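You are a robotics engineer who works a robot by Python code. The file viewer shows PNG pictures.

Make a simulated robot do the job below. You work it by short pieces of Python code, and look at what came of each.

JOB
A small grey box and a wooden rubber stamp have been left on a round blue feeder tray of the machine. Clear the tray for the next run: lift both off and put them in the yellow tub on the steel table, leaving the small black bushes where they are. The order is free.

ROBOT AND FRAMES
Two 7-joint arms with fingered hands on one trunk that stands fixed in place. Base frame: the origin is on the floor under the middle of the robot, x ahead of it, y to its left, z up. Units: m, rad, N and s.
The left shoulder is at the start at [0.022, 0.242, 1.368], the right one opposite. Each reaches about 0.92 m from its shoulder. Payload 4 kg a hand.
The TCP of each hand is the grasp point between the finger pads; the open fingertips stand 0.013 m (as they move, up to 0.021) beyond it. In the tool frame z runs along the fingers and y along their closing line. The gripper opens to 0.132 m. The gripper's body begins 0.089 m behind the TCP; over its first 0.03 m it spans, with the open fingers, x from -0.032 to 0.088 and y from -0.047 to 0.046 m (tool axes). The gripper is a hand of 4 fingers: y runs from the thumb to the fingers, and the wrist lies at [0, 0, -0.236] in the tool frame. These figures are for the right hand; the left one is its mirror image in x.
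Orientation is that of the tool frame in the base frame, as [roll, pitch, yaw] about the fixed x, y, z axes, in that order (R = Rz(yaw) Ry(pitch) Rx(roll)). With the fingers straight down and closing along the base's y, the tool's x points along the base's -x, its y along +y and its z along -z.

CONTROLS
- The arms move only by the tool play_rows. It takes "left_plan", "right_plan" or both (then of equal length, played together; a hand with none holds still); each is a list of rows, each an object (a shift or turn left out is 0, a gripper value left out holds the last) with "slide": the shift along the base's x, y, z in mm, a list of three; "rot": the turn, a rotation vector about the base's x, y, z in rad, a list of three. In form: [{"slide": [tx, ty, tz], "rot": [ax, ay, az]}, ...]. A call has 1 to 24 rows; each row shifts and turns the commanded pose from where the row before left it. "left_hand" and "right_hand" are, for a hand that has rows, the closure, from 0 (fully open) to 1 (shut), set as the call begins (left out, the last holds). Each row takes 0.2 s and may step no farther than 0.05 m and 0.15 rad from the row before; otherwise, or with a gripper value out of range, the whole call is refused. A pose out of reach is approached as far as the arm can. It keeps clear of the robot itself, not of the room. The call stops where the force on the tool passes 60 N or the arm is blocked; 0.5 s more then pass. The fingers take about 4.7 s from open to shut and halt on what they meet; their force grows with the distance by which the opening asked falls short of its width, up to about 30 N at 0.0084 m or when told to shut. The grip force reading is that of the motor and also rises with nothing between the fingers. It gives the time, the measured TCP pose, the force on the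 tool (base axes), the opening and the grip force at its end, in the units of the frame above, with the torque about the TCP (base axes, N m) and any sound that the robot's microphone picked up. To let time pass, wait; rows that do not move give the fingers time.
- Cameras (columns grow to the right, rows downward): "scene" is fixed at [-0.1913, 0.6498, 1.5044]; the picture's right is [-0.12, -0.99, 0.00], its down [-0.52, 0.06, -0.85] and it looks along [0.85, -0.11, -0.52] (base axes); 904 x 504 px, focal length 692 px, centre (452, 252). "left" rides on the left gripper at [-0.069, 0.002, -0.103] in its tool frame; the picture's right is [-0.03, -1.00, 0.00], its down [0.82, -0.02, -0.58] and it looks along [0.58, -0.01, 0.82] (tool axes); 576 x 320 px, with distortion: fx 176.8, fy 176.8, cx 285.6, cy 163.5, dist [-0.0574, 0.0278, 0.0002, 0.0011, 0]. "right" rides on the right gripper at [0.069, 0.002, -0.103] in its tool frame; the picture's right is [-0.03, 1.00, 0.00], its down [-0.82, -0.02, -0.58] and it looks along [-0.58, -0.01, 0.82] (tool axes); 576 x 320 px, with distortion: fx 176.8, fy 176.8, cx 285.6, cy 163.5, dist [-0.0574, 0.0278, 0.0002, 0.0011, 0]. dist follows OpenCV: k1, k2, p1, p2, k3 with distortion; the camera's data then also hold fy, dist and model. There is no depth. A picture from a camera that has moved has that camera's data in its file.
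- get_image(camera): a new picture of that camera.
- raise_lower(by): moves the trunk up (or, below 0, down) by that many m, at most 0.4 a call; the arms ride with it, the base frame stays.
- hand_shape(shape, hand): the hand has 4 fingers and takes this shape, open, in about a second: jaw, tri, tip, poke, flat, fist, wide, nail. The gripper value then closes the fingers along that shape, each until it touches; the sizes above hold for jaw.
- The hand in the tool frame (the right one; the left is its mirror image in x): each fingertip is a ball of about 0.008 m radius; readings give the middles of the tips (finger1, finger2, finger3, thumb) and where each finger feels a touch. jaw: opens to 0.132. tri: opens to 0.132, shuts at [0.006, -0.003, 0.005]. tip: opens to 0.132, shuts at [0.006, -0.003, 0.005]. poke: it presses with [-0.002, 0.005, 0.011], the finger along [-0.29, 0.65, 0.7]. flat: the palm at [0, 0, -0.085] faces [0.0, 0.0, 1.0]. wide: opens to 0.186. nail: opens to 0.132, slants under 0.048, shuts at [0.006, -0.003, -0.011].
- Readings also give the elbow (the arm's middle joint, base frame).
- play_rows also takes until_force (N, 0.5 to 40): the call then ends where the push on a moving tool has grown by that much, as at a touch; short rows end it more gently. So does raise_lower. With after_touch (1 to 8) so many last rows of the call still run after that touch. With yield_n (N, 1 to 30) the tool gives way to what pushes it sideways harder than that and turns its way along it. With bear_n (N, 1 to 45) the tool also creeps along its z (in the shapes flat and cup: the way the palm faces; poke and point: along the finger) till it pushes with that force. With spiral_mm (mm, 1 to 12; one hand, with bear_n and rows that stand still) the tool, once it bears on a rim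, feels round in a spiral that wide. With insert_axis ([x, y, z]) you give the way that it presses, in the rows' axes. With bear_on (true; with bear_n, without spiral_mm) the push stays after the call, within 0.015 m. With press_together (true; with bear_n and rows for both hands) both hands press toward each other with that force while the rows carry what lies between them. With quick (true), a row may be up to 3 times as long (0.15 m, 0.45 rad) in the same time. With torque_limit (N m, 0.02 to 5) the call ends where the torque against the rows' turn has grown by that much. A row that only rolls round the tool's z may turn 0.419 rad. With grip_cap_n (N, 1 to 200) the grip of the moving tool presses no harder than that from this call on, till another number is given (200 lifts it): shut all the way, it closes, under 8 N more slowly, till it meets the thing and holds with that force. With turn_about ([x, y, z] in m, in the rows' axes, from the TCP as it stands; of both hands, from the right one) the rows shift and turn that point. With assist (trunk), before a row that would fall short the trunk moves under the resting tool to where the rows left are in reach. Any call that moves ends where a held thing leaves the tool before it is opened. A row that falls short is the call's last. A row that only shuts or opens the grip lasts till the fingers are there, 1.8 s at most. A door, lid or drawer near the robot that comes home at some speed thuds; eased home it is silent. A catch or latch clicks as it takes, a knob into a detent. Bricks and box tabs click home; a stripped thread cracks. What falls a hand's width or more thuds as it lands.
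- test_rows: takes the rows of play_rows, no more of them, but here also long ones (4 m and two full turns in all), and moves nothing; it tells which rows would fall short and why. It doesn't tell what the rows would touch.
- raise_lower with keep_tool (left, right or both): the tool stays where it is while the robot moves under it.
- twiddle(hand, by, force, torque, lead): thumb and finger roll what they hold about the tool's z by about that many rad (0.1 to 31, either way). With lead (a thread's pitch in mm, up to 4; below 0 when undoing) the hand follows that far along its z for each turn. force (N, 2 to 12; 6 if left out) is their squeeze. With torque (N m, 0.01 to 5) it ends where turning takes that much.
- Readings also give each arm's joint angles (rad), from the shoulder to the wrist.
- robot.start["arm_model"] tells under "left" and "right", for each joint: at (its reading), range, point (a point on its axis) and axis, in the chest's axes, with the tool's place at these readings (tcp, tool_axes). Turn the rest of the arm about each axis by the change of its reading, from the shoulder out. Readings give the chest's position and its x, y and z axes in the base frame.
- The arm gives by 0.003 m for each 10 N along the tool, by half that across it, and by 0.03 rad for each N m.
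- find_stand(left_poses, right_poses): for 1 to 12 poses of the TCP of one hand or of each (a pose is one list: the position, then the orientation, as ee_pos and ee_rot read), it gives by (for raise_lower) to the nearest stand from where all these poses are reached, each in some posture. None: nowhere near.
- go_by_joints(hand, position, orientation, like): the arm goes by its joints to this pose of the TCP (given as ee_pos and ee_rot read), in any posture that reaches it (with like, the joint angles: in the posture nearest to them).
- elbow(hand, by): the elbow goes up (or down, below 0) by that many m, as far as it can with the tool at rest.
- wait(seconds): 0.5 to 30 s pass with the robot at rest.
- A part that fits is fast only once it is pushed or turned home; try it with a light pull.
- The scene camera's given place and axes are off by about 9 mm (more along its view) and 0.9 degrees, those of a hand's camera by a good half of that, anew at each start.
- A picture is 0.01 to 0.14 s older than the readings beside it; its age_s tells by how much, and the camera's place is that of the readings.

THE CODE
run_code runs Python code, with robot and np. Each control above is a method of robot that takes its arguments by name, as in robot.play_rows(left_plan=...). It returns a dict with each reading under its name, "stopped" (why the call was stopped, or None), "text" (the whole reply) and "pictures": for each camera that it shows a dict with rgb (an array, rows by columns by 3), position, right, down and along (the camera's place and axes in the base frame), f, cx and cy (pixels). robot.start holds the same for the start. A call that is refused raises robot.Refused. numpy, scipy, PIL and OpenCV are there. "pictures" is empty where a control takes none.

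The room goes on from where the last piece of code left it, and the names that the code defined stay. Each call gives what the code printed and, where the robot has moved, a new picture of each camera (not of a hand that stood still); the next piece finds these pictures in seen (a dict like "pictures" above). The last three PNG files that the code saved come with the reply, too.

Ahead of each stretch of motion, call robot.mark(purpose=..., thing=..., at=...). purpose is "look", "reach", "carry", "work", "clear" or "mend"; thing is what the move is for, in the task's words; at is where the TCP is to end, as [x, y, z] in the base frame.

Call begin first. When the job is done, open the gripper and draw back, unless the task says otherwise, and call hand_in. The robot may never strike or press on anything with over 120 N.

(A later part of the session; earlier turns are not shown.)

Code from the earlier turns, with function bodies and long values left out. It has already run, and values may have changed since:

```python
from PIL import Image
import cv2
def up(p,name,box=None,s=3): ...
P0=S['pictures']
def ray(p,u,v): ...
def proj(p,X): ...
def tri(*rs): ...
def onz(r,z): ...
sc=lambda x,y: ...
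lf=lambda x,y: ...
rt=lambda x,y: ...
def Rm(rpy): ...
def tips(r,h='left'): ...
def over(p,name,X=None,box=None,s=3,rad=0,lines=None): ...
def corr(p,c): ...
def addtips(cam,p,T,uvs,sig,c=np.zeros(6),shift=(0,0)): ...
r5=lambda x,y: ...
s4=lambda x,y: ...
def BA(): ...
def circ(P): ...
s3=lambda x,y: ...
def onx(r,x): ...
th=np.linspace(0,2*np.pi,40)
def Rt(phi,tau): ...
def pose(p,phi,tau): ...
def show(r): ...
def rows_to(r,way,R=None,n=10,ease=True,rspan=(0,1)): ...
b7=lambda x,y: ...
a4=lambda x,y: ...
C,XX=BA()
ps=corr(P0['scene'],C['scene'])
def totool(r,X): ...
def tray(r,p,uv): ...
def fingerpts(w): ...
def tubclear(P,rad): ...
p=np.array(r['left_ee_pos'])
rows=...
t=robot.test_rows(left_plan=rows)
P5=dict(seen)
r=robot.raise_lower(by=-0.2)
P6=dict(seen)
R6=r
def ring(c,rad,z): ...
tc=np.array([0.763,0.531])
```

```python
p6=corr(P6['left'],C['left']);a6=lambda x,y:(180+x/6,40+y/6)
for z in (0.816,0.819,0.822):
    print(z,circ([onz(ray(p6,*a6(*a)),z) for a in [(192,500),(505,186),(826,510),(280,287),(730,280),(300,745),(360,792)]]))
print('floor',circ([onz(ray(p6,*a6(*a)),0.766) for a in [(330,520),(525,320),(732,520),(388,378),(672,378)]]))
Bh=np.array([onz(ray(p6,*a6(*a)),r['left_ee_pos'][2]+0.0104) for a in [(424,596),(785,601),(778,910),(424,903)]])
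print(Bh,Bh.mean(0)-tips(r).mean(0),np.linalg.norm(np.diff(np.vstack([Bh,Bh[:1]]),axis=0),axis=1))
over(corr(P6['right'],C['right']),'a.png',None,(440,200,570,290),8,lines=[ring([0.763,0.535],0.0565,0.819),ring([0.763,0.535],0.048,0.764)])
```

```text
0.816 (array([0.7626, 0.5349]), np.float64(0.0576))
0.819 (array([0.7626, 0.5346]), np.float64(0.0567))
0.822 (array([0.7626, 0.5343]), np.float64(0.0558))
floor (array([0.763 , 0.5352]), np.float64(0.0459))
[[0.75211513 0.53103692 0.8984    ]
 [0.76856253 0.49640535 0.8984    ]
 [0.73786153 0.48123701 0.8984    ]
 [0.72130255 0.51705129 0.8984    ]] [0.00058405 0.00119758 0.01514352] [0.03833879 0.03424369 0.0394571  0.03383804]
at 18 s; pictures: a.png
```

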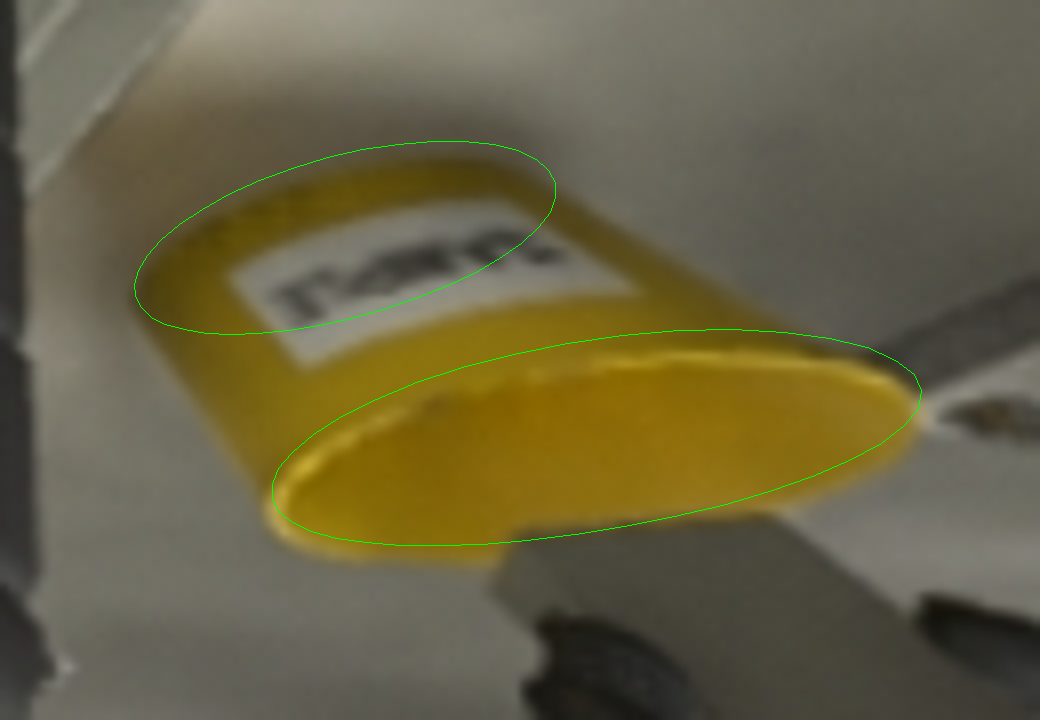

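```python
tc=np.array([0.7628,0.5346]);U=np.array([np.cos(np.radians(25)),np.sin(np.radians(25))]);V=np.array([-U[1],U[0]])
off=(Bh.mean(0)-np.array(r['left_ee_pos']))[:2]
gxy=tc+0.018*U-off
robot.mark(purpose='carry',thing='small grey box',at=[*gxy.tolist(),0.806])
rows=rows_to(r,[[*(gxy-[0.008,0.008]),0.88],[*gxy,0.86],[*gxy,0.824]],Rt(25,26.3),n=9,rspan=(0,0.5))
t=robot.test_rows(left_plan=rows+[{'slide':[0,0,-22]}]);print(t['text'])
if 'every row' in t['text']:
    r=robot.play_rows(left_plan=rows);show(r);print(gxy)
```

```text
every row is in reach
left fingertips at the last pose, as now bent (base frame): [[0.782, 0.57, 0.803], [0.752, 0.557, 0.787], [0.774, 0.511, 0.787], [0.803, 0.525, 0.803]]
stopped None
time_s 19.8
left_ee_pos [0.7759, 0.5408, 0.8201]
left_ee_rot [-3.136, 0.457, -2.699]
left_ft_force [0.2, 0.0, -0.9]
left_ft_torque [0.02, 0.0, 0.02]
left_width 0.035
left_gripper_force 17.3
left_fingertips [[-0.0177, 0.0252, 0.006], [0.0185, 0.0246, 0.0045], [0.0176, -0.0241, 0.0051], [-0.0177, -0.0251, 0.0052]]
left_joint angles [1.644, 0.717, -1.08, 0.735, -2.115, 1.326, -1.166]
left_elbow [0.3583, 0.452, 0.988]
right_ee_pos [0.4633, 0.0871, 0.8963]
chest position [0.0573, 0.0005, 1.0177]
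chest axes [[0.9767, 0.0, -0.2144], [0.0, 1.0, -0.0001], [0.2144, 0.0001, 0.9767]]
left_touch [[-0.018, 0.0206, 0.005], [0.0178, 0.0196, 0.0046], [0.0178, -0.0213, 0.0054], [-0.0178, -0.0196, 0.0041]]
[0.77665311 0.53997449]
at 20 s; pictures: scene, left
```

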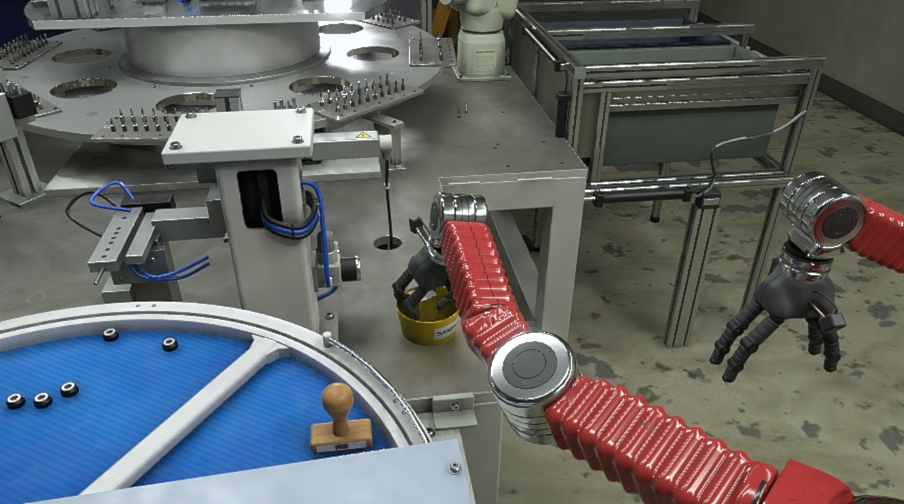

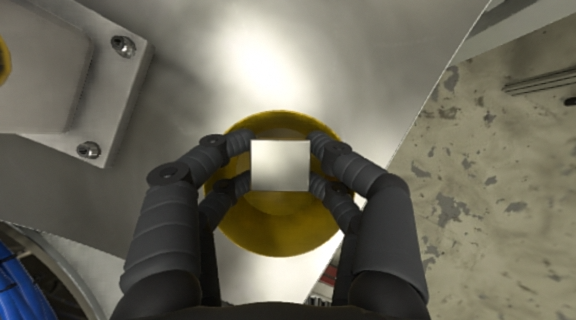

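```python
P7=dict(seen);R7=r
over(corr(P7['left'],C['left']),'a.png',tips(r),(170,80,400,280),5,0.008,lines=[ring(tc,0.056,0.821),ring(tc,0.0455,0.768)])
D=tips(r)[:,:2]-tc;print(np.c_[D@U,D@V].round(4))
```

```text
[[ 0.0329  0.0254]
 [-0.0002  0.0246]
 [ 0.001  -0.0241]
 [ 0.0328 -0.0249]]
at 20 s; pictures: a.png
```

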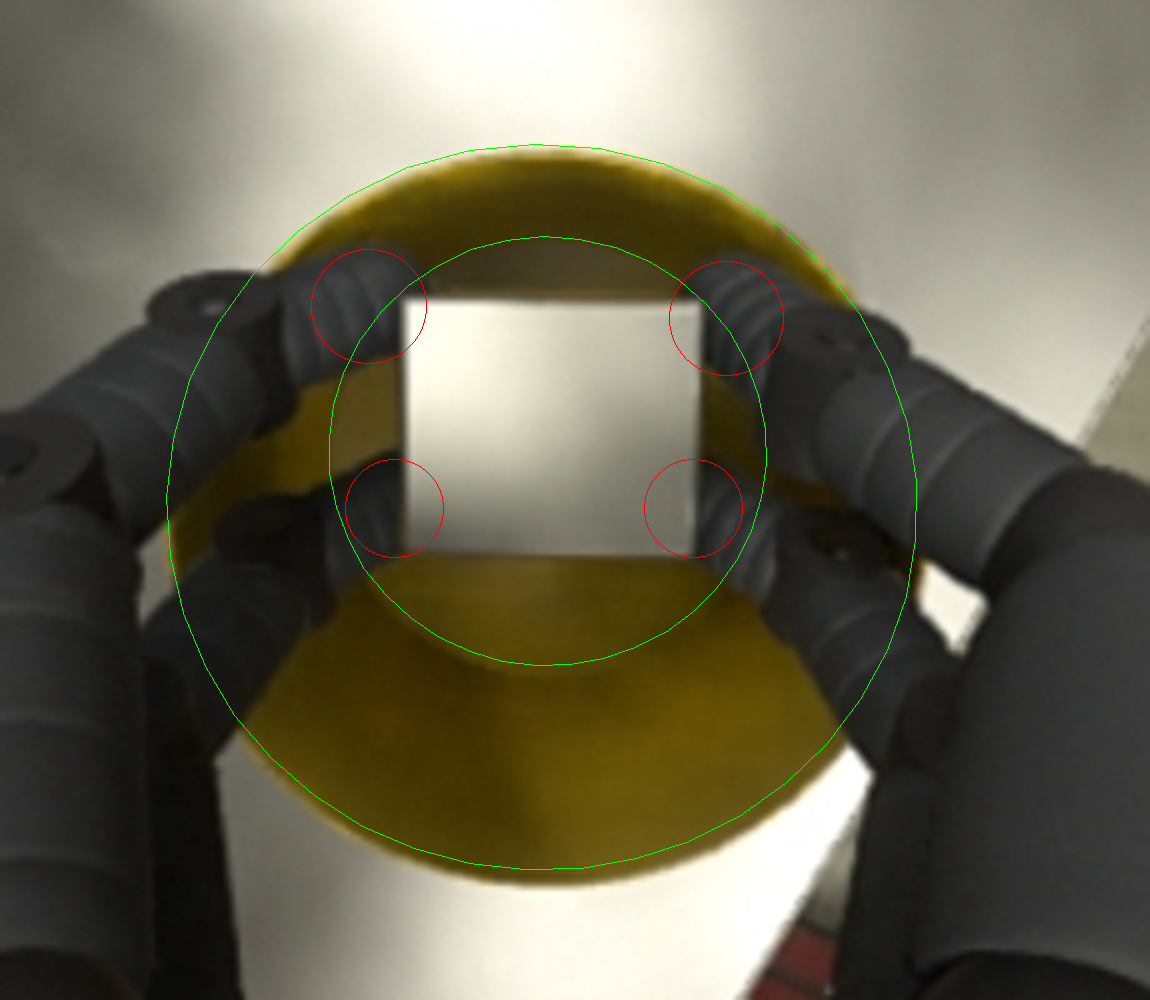

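```python
r=robot.play_rows(left_plan=[{'slide':[0,-0.3,-4]}]*2+[{'slide':[0,0,-2]}]*6,until_force=2.5);show(r);print(r['text'][:300])
```

```text
stopped stopped in row 2 (left hand): the force on the tool changed by as much as was asked; the commanded pose now lies on the row's line, as far along as the tool got
time_s 20.8
left_ee_pos [0.7752, 0.5396, 0.8195]
left_ee_rot [-3.136, 0.457, -2.699]
left_ft_force [-0.3, 0.6, -1.0]
left_ft_torque [0.0, 0.0, -0.01]
left_width 0.035
left_gripper_force 17.4
left_fingertips [[-0.0177, 0.0252, 0.006], [0.0185, 0.0246, 0.0045], [0.0176, -0.0241, 0.0051], [-0.0177, -0.0251, 0.0052]]
left_joint angles [1.641, 0.717, -1.08, 0.738, -2.115, 1.326, -1.162]
left_elbow [0.3584, 0.4517, 0.9844]
right_ee_pos [0.4632, 0.0871, 0.8963]
chest position [0.0572, 0.0005, 1.0177]
chest axes [[0.9768, 0.0, -0.2143], [0.0, 1.0, -0.0001], [0.2143, 0.0001, 0.9768]]
left_touch [[-0.0192, 0.021, 0.0057], [0.0177, 0.0199, 0.0047], [0.0176, -0.0205, 0.0052], [-0.0177, -0.0195, 0.0048]]
time_s: 20.8
left_ee_pos: [0.7752, 0.5396, 0.8195]
left_ee_rot: [-3.136, 0.457, -2.699]
left_ft_force: [-0.3, 0.6, -1.0]
left_ft_torque: [0.0, 0.0, -0.01]
left_width: 0.035
left_gripper_force: 17.4
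left_shape: tip
left_fingertips: [[-0.0177, 0.0252, 0.006], [0.0185, 0.0246, 0.0045], [0.0176, -0.0241
at 21 s; pictures: scene
```

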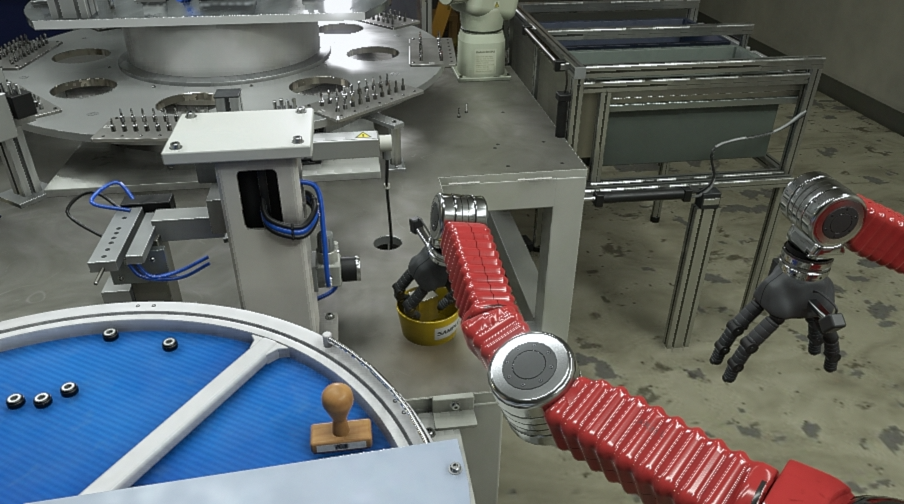

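```python
im=robot.get_image(camera='left');P8={'left':im['pictures']['left'],'scene':seen['scene'],'right':robot.get_image(camera='right')['pictures']['right']}
p8=corr(P8['left'],C['left']);a5=lambda x,y:(170+x/5,80+y/5)
for n,a,x in [('dip f1',(210,305),-0.028),('dip th',(845,343),-0.028),('dip f2',(268,522),0.008),('dip f3',(835,540),0.008)]:
    q=onx(tray(r,p8,a5(*a)),x);q[0]+=0.01;w=np.array(r['left_ee_pos'])+Rm(r['left_ee_rot'])@q
    print(n,q.round(4),'r',np.linalg.norm(w[:2]-tc).round(4),'z',w[2].round(4))
def bright(p,g=0.6):
    q=dict(p);q['rgb']=(255*(p['rgb']/255.)**g).astype(np.uint8);return q
over(bright(p8),'a.png',None,(170,80,400,280),5,0.008,lines=[ring(tc,0.056,0.821),ring(tc,0.0455,0.768)])
over(bright(P8['scene']),'b.png',None,(380,240,490,350),10)
over(bright(P8['right']),'c.png',None,(440,200,576,320),8)
print(im['text'][:400])
print([onz(ray(ps,370+415/7,200+786/7),z).round(4) for z in (0.765,0.77,0.78)])
```

```text
dip f1 [-0.018   0.0386 -0.0124] r 0.0449 z 0.8384
dip th [-0.018  -0.0342 -0.0178] r 0.041 z 0.8436
dip f2 [ 0.018   0.0387 -0.0099] r 0.0387 z 0.8203
dip f3 [ 0.018  -0.0418 -0.0113] r 0.0433 z 0.8219
taken
[array([0.8106, 0.5247, 0.765 ]), array([0.8039, 0.5255, 0.77  ]), array([0.7905, 0.5271, 0.78  ])]
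at 21 s; pictures: a.png, b.png, c.png
```

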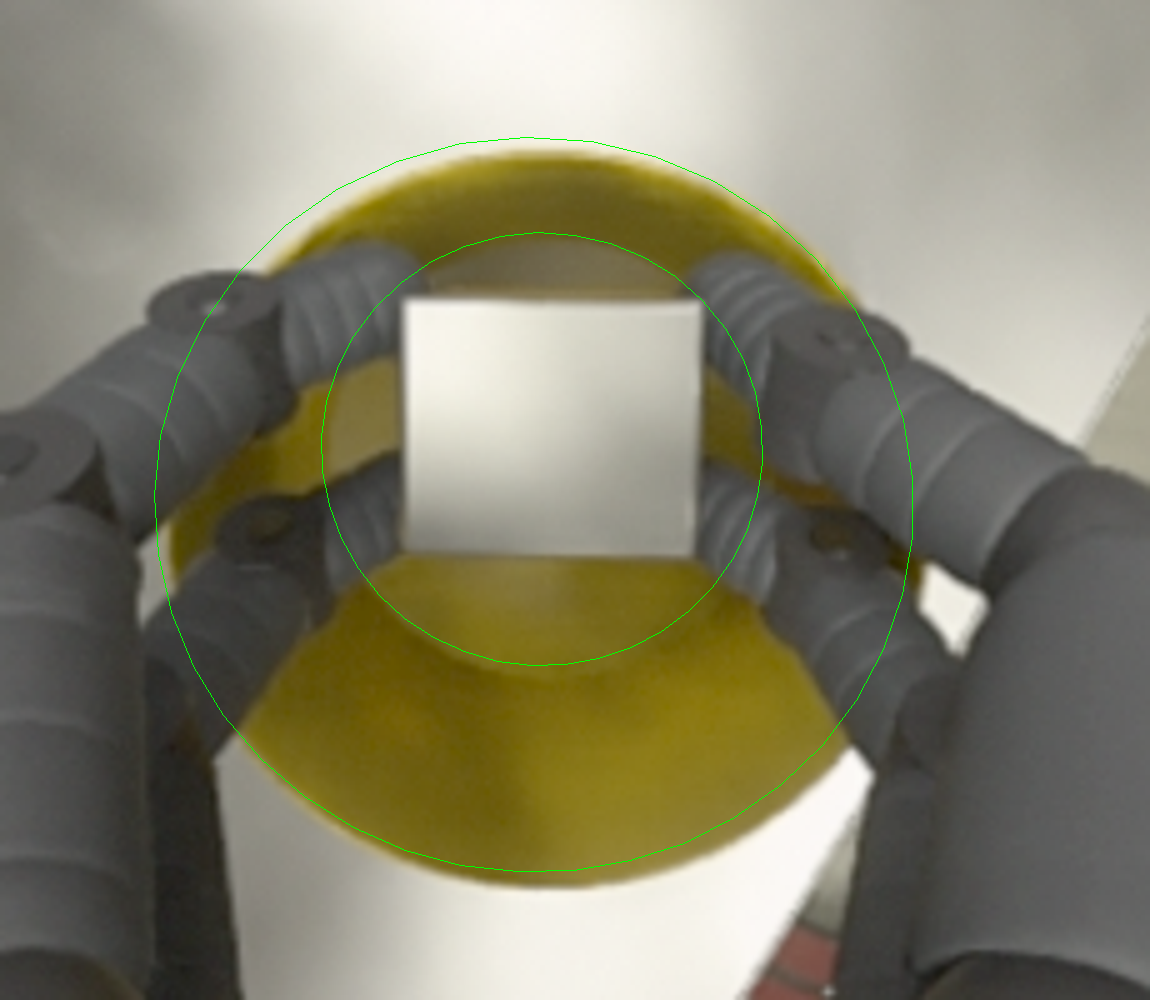

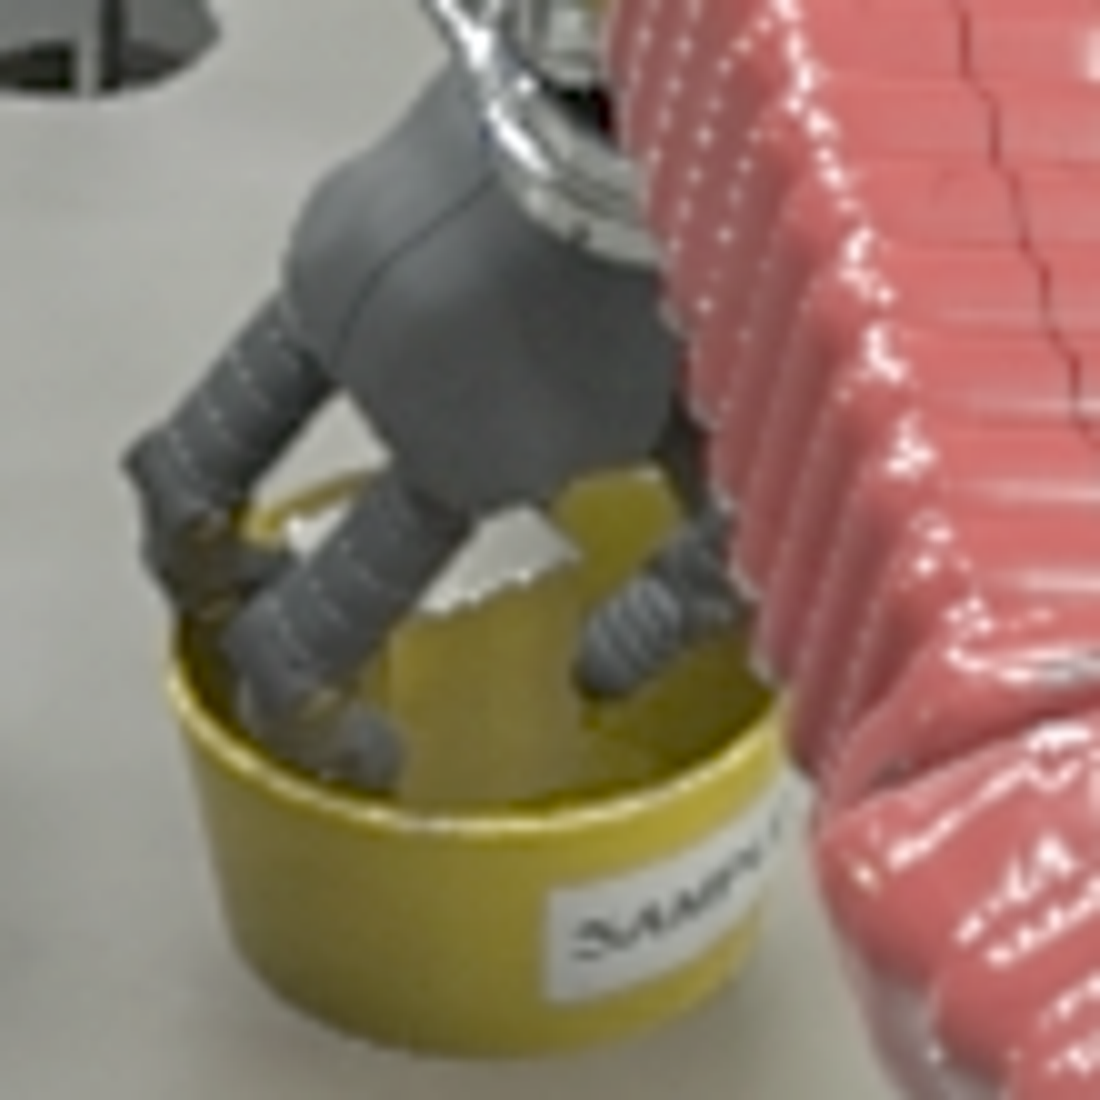

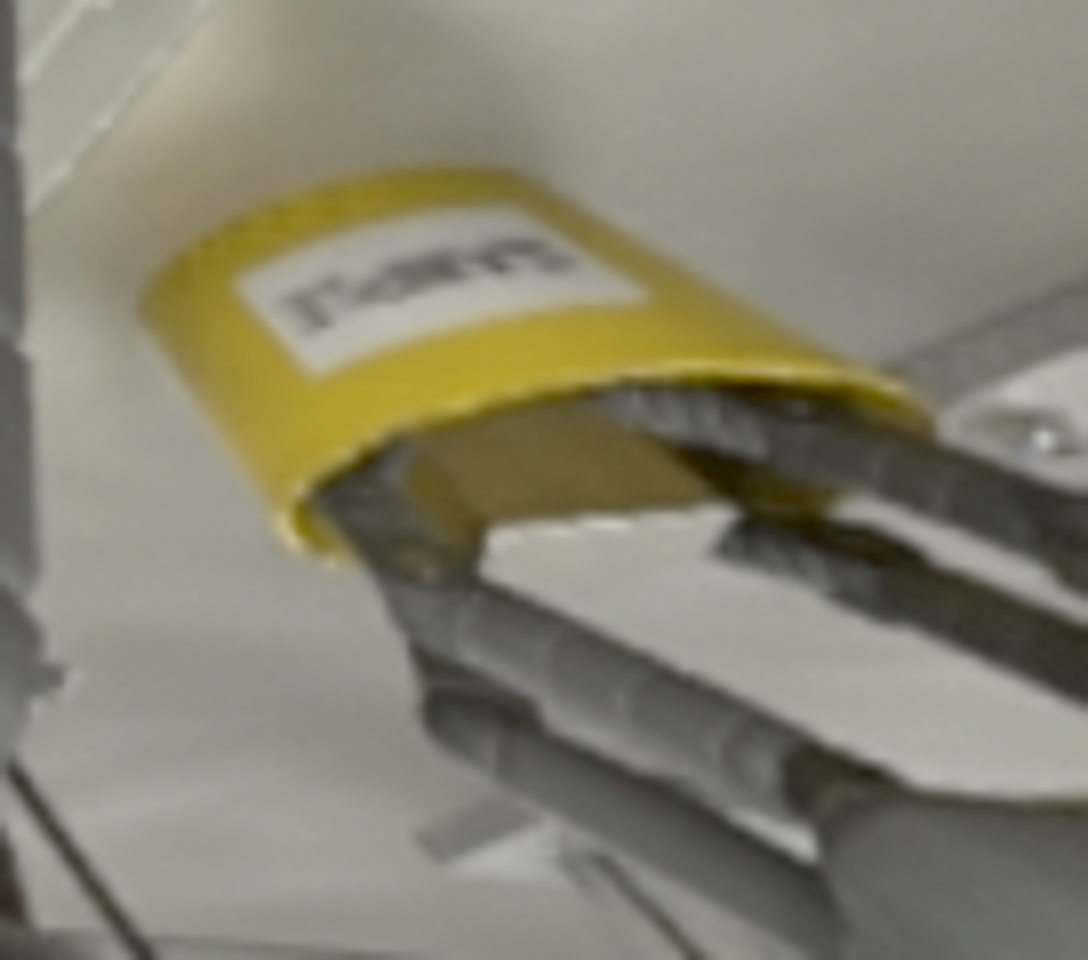

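```python
def shift(a,b,box):
    x0,y0,x1,y1=box
    f=lambda p:cv2.resize(cv2.cvtColor(p['rgb'],cv2.COLOR_RGB2GRAY)[y0-4:y1+4,x0-4:x1+4].astype(np.float32),None,fx=10,fy=10,interpolation=cv2.INTER_CUBIC)
    m=cv2.matchTemplate(f(b),f(a)[40:-40,40:-40],cv2.TM_CCOEFF_NORMED);_,v,_,l=cv2.minMaxLoc(m);return (l[0]-40)/10,(l[1]-40)/10,round(v,3)
for P in (P6,P7,P8): print(shift(P0['scene'],P['scene'],(402,324,450,348)))
rimpx=[(170,545),(545,150),(925,580),(545,888),(310,236),(800,232),(270,768),(820,776)]
for z in (0.819,0.822,0.825): print(z,circ([onz(ray(p8,*a5(*a)),z) for a in rimpx]))
for z in (0.765,0.77,0.78):
    print(z,circ([onz(ray(p8,*a5(*a)),z) for a in [(330,440),(545,238),(768,450),(545,676),(420,632),(665,636)]]),circ([onz(ray(p6,*a6(*a)),z) for a in [(330,520),(525,320),(732,520),(388,378),(672,378)]]))
print(tri(ray(p8,122,43),ray(p6,155,32),ray(corr(P5['left'],C['left']),199,121))[0] if False else '')
over(corr(P8['scene'],C['scene']),'b.png',np.vstack([tips(r),Bh-R6['left_ee_pos']+np.array(r['left_ee_pos'])]),(380,240,490,350),10,lines=[ring(tc,0.056,0.822),ring(tc,0.048,0.767)])
over(corr(P8['right'],C['right']),'c.png',np.vstack([tips(r),Bh-R6['left_ee_pos']+np.array(r['left_ee_pos'])]),(440,200,576,320),8,lines=[ring(tc,0.056,0.822),ring(tc,0.048,0.767)])
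```

```text
(0.0, 0.0, 0.976)
(0.2, -0.1, 0.957)
(0.6, 0.0, 0.96)
0.819 (array([0.7615, 0.5312]), np.float64(0.0573))
0.822 (array([0.7623, 0.5316]), np.float64(0.056))
0.825 (array([0.7632, 0.532 ]), np.float64(0.0546))
0.765 (array([0.7614, 0.5327]), np.float64(0.0463)) (array([0.763 , 0.5353]), np.float64(0.046))
0.77 (array([0.7624, 0.5331]), np.float64(0.045)) (array([0.763 , 0.5348]), np.float64(0.0451))
0.78 (array([0.7644, 0.5339]), np.float64(0.0425)) (array([0.7631, 0.534 ]), np.float64(0.0432))
at 21 s; pictures: b.png, c.png
```

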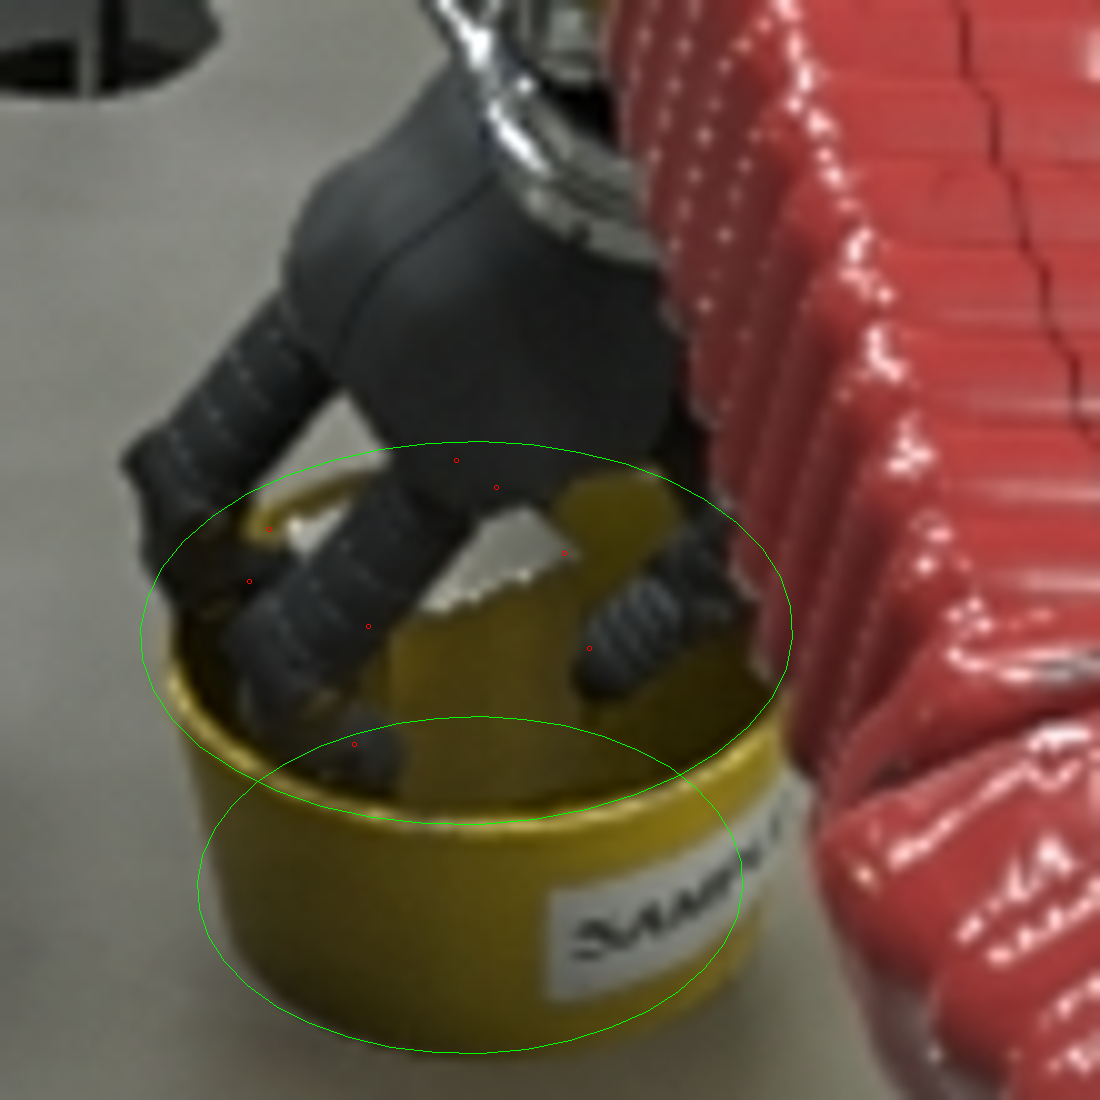

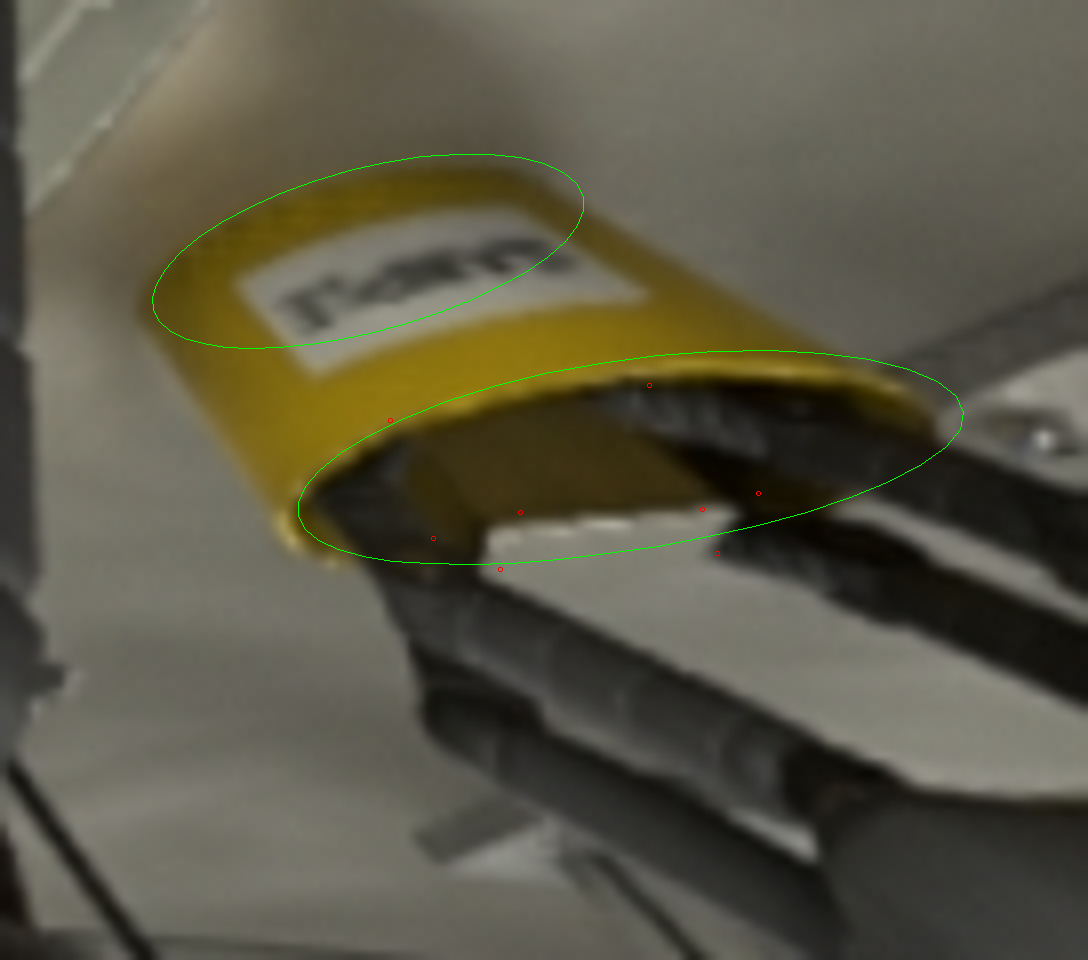

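```python
robot.mark(purpose='clear',thing='small grey box',at=list(r['left_ee_pos']))
r=robot.play_rows(left_plan=[{'slide':[0,0,0]}],left_hand=0.68);show(r);print([l for l in r['text'].split('\n') if 'sound' in l or 'mean' in l or 'hear' in l])
```

```text
stopped None
time_s 22.3
left_ee_pos [0.7749, 0.5391, 0.8209]
left_ee_rot [-3.136, 0.455, -2.7]
left_ft_force [0.6, 0.1, 3.4]
left_ft_torque [-0.07, 0.1, -0.02]
left_width 0.0414
left_gripper_force 0.1
left_fingertips [[-0.0179, 0.0274, 0.0049], [0.018, 0.0256, 0.0049], [0.0178, -0.026, 0.005], [-0.0182, -0.0271, 0.0037]]
left_joint angles [1.644, 0.716, -1.08, 0.735, -2.114, 1.328, -1.166]
left_elbow [0.3564, 0.4548, 0.9874]
right_ee_pos [0.4631, 0.087, 0.8963]
chest position [0.0569, 0.0003, 1.0178]
chest axes [[0.9768, 0.0, -0.214], [0.0, 1.0, 0.0001], [0.214, -0.0001, 0.9768]]
left_touch [[-0.022, 0.0313, 0.0079], [0.0216, 0.0505, -0.015], [0.0205, -0.0511, -0.0147], [-0.0234, -0.0304, 0.0108]]
['left_mean force: [-0.01, -0.16, 1.76]', 'right_mean force: [0.05, 0.01, -0.32]']
at 22 s; pictures: scene, left
```

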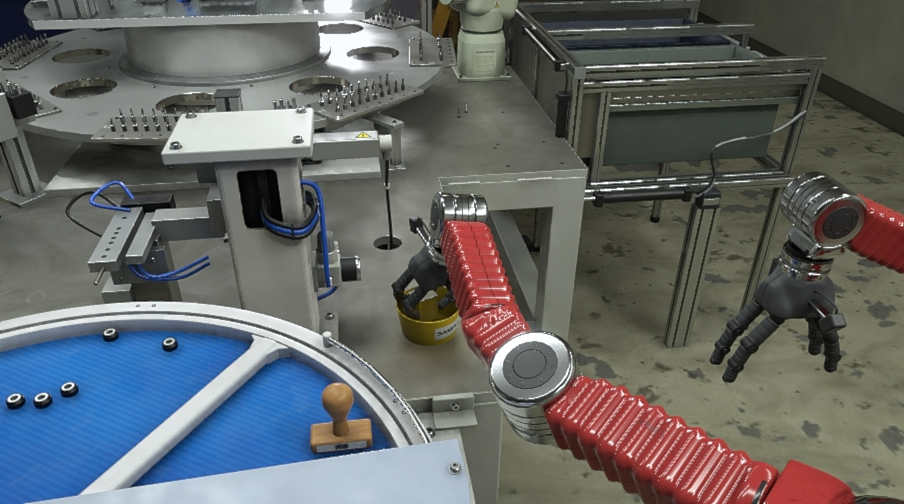

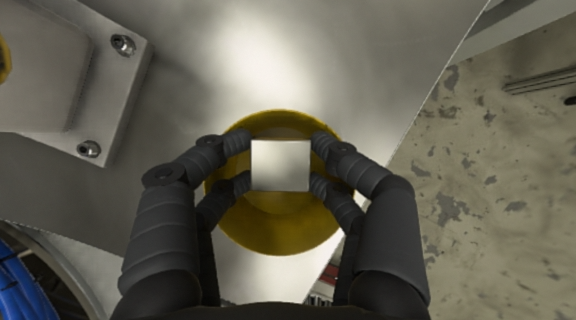

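```python
P9=dict(seen);R9=r
for bx in [(246,134,260,148),(303,134,317,148),(246,184,260,198),(303,184,317,198)]: print(shift(P8['left'],P9['left'],bx))
print(shift(P0['scene'],P9['scene'],(402,324,450,348)))
T=np.array(r['left_ee_pos'])+np.array(r['left_touch'])@Rm(r['left_ee_rot']).T;print(T.round(4),circ(T))
a=[Image.fromarray(bright(P['left'])['rgb']).crop((200,100,360,260)).resize((640,640),Image.BICUBIC) for P in (P8,P9)]
im=Image.new('RGB',(1280,640));im.paste(a[0],(0,0));im.paste(a[1],(640,0));im.save('a.png')
over(bright(robot.get_image(camera='right')['pictures']['right']),'c.png',None,(440,200,576,320),8)
```

```text
(0.2, 0.0, 0.999)
(0.3, 0.3, 0.985)
(0.4, -1.1, 0.979)
(0.3, 0.3, 0.982)
(0.5, -0.1, 0.96)
[[0.7826 0.5773 0.8233]
 [0.7299 0.5738 0.8246]
 [0.7741 0.4823 0.8254]
 [0.8111 0.5225 0.8216]] (array([0.76  , 0.5316]), np.float64(0.0515))
at 22 s; pictures: a.png, c.png
```

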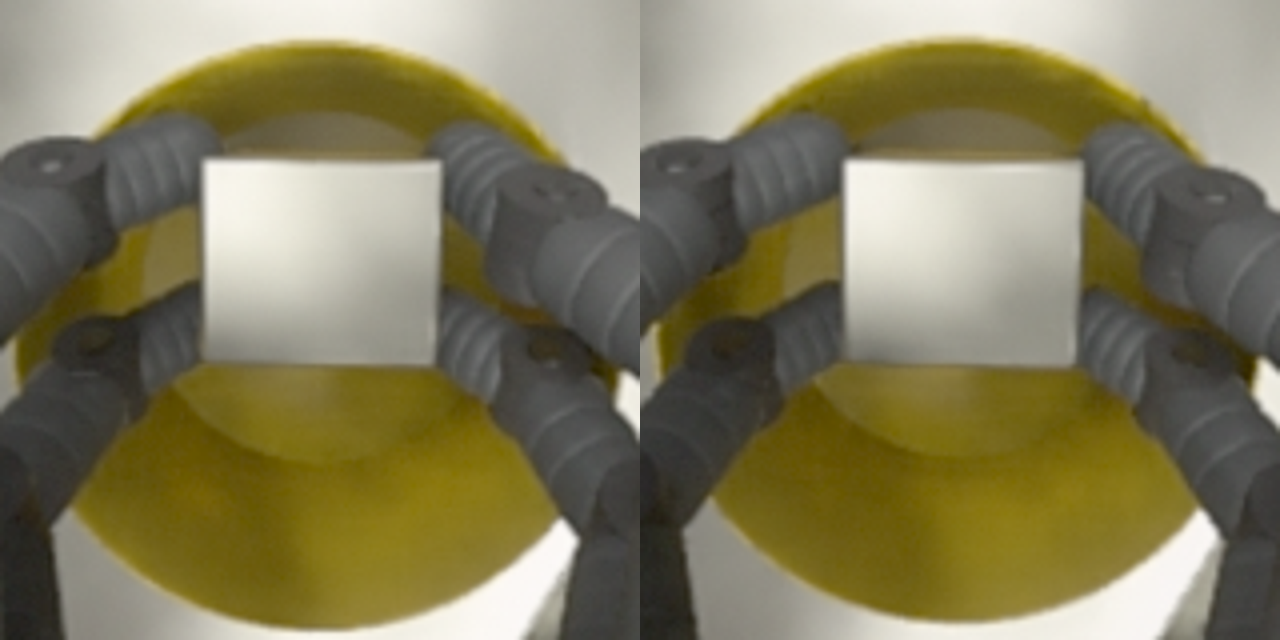

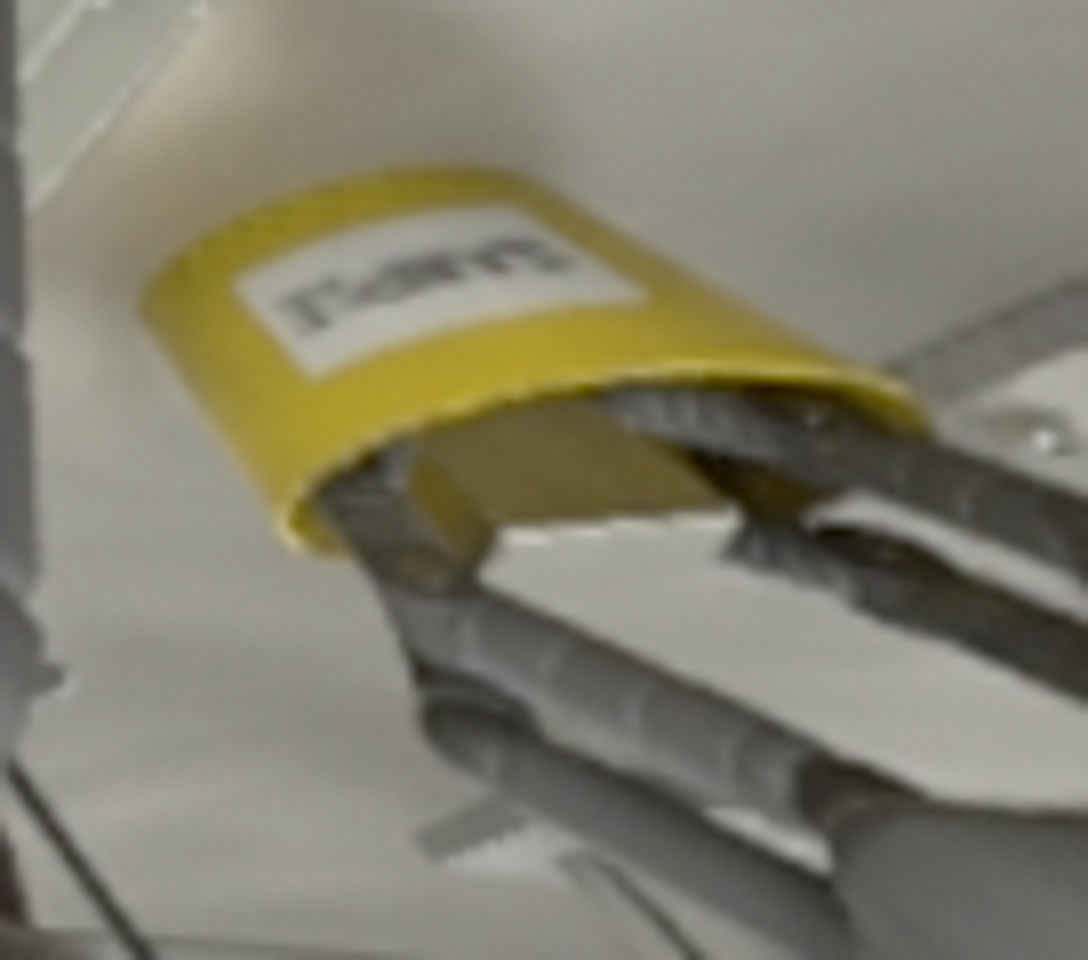

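```python
robot.mark(purpose='mend',thing='small grey box',at=[0.776,0.540,0.830])
r=robot.play_rows(left_plan=[{'slide':[0,0,0]}]*2+[{'slide':[0,0,3]},{'slide':[0.5,0.25,4]},{'slide':[0.9,0.4,3]}],left_hand=0.76);show(r)
```

```text
stopped None
time_s 23.8
left_ee_pos [0.777, 0.541, 0.8291]
left_ee_rot [-3.137, 0.455, -2.699]
left_ft_force [0.7, 0.4, -0.6]
left_ft_torque [-0.01, -0.02, 0.03]
left_width 0.038
left_gripper_force 17.6
left_fingertips [[-0.0184, 0.0247, 0.0034], [0.0177, 0.0249, 0.0044], [0.0173, -0.0245, 0.0043], [-0.0185, -0.025, 0.0036]]
left_joint angles [1.66, 0.712, -1.082, 0.726, -2.115, 1.337, -1.173]
left_elbow [0.3611, 0.4525, 0.9902]
right_ee_pos [0.4633, 0.0872, 0.8964]
chest position [0.0572, 0.0005, 1.0177]
chest axes [[0.9768, 0.0, -0.2143], [0.0, 1.0, -0.0001], [0.2143, 0.0001, 0.9768]]
left_touch [[-0.017, 0.0197, 0.0035], [0.0177, 0.0195, 0.0037], [0.0181, -0.0197, 0.0039], [-0.018, -0.0193, 0.0036]]
at 24 s; pictures: scene, left
```

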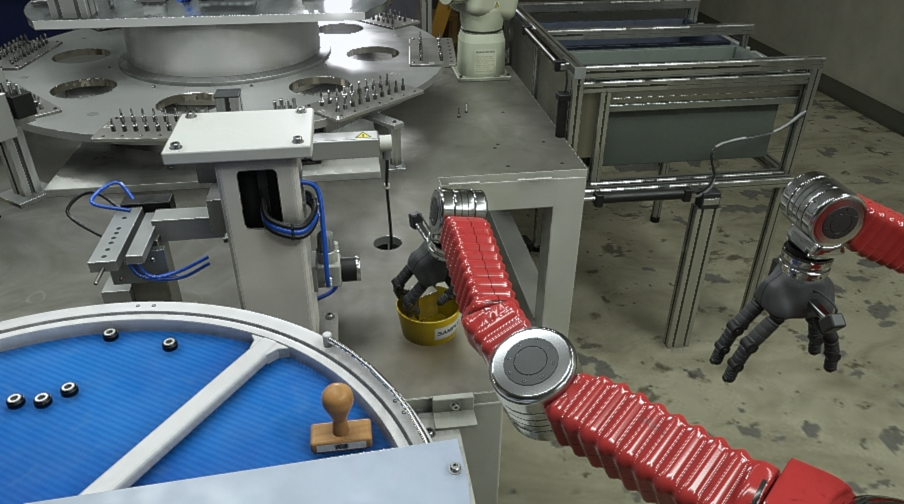

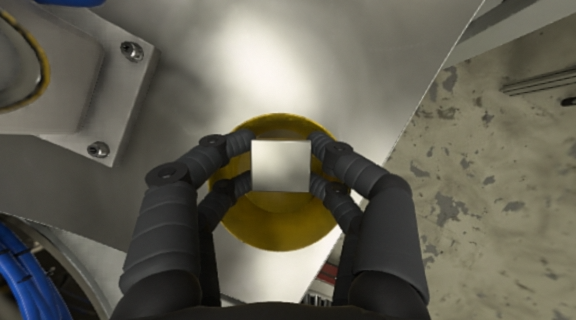

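```python
robot.mark(purpose='clear',thing='small grey box',at=list(r['left_ee_pos']))
r=robot.play_rows(left_plan=[{'slide':[0,0,0]}],left_hand=0.675);show(r);print([l for l in r['text'].split('\n') if 'sound' in l or 'mean' in l or 'hear' in l])
```

```text
stopped None
time_s 24.9
left_ee_pos [0.777, 0.5409, 0.8294]
left_ee_rot [-3.137, 0.457, -2.699]
left_ft_force [-0.5, -0.1, -0.4]
left_ft_torque [0.0, -0.02, -0.01]
left_width 0.0426
left_gripper_force 0.0
left_fingertips [[-0.0182, 0.0279, 0.0055], [0.0184, 0.027, 0.0041], [0.0174, -0.0278, 0.0048], [-0.0176, -0.0277, 0.004]]
left_joint angles [1.66, 0.712, -1.08, 0.726, -2.115, 1.337, -1.171]
left_elbow [0.3611, 0.4525, 0.9902]
right_ee_pos [0.4632, 0.0871, 0.8963]
chest position [0.0571, 0.0005, 1.0178]
chest axes [[0.9768, 0.0, -0.2142], [0.0, 1.0, -0.0001], [0.2142, 0.0001, 0.9768]]
['left_mean force: [0.08, 0.2, -0.5]', 'right_mean force: [0.03, 0.03, -0.34]']
at 25 s; pictures: scene, left
```

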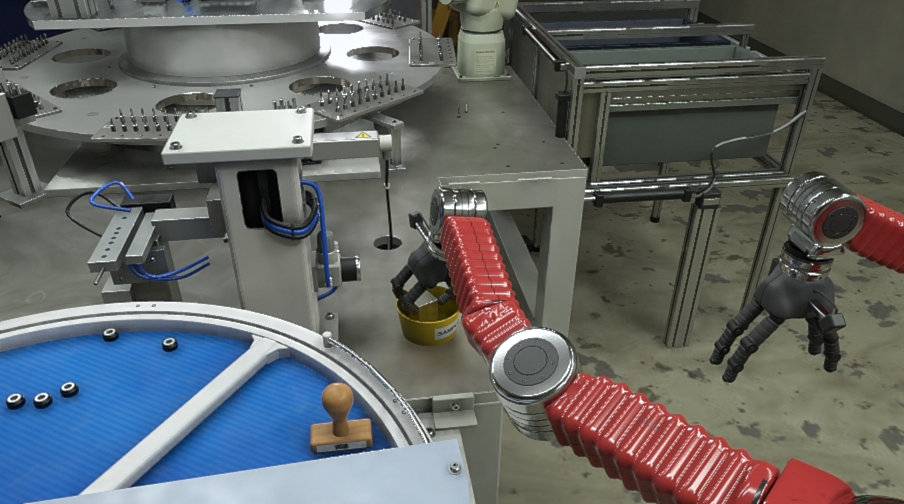

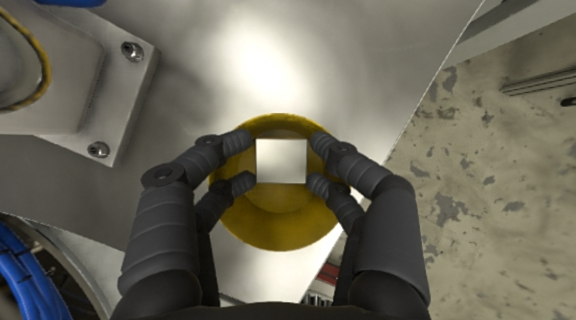

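```python
P10=dict(seen);R10=r
over(bright(corr(P10['left'],C['left'])),'a.png',None,(200,100,360,260),7)
robot.mark(purpose='clear',thing='small grey box',at=[0.735,0.51,0.89])
p=np.array(r['left_ee_pos'])
rows=rows_to(r,[p+[-0.002,-0.001,0.028],[0.735,0.51,0.89]],None,n=6)
r=robot.play_rows(left_plan=rows);show(r)
P11={'left':robot.get_image(camera='left')['pictures']['left']};R11=r
if r['stopped'] is None:
    robot.mark(purpose='reach',thing='wooden rubber stamp',at=[0.319,0.675,1.04])
    r=robot.raise_lower(by=0.2);show(r)
over(bright(corr(P11['left'],C['left'])),'b.png',None,(200,40,360,200),7)
```

```text
stopped None
time_s 26.6
left_ee_pos [0.7351, 0.5087, 0.8908]
left_ee_rot [-3.138, 0.46, -2.699]
left_ft_force [0.2, 0.4, 0.5]
left_ft_torque [0.05, 0.0, 0.03]
left_width 0.0417
left_gripper_force 0.1
left_fingertips [[-0.0182, 0.0304, 0.006], [0.0186, 0.029, 0.006], [0.0188, -0.0301, 0.0056], [-0.0177, -0.0282, 0.0049]]
left_joint angles [1.684, 0.855, -1.07, 1.098, -2.093, 1.529, -0.988]
left_elbow [0.3295, 0.4909, 1.0054]
right_ee_pos [0.4633, 0.0872, 0.8962]
chest position [0.0572, 0.0005, 1.0177]
chest axes [[0.9768, 0.0, -0.2143], [0.0, 1.0, -0.0001], [0.2143, 0.0001, 0.9768]]
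stopped None
time_s 29.6
left_ee_pos [0.7345, 0.5096, 1.0906]
left_ee_rot [-3.141, 0.458, -2.701]
left_ft_force [0.3, -0.3, 1.2]
left_ft_torque [-0.03, 0.01, 0.0]
left_width 0.0417
left_gripper_force 0.1
left_fingertips [[-0.0182, 0.0304, 0.006], [0.0186, 0.029, 0.006], [0.0188, -0.0301, 0.0056], [-0.0177, -0.0282, 0.0049]]
left_joint angles [1.627, 0.712, -1.223, 0.792, -2.032, 1.414, -1.091]
left_elbow [0.3205, 0.451, 1.2267]
right_ee_pos [0.4643, 0.0879, 1.0943]
chest position [0.0139, -0.0002, 1.2175]
chest axes [[0.9987, 0.0, -0.0514], [0.0, 1.0, 0.0], [0.0514, 0.0, 0.9987]]
at 30 s; pictures: scene, right, left, a.png, b.png
```

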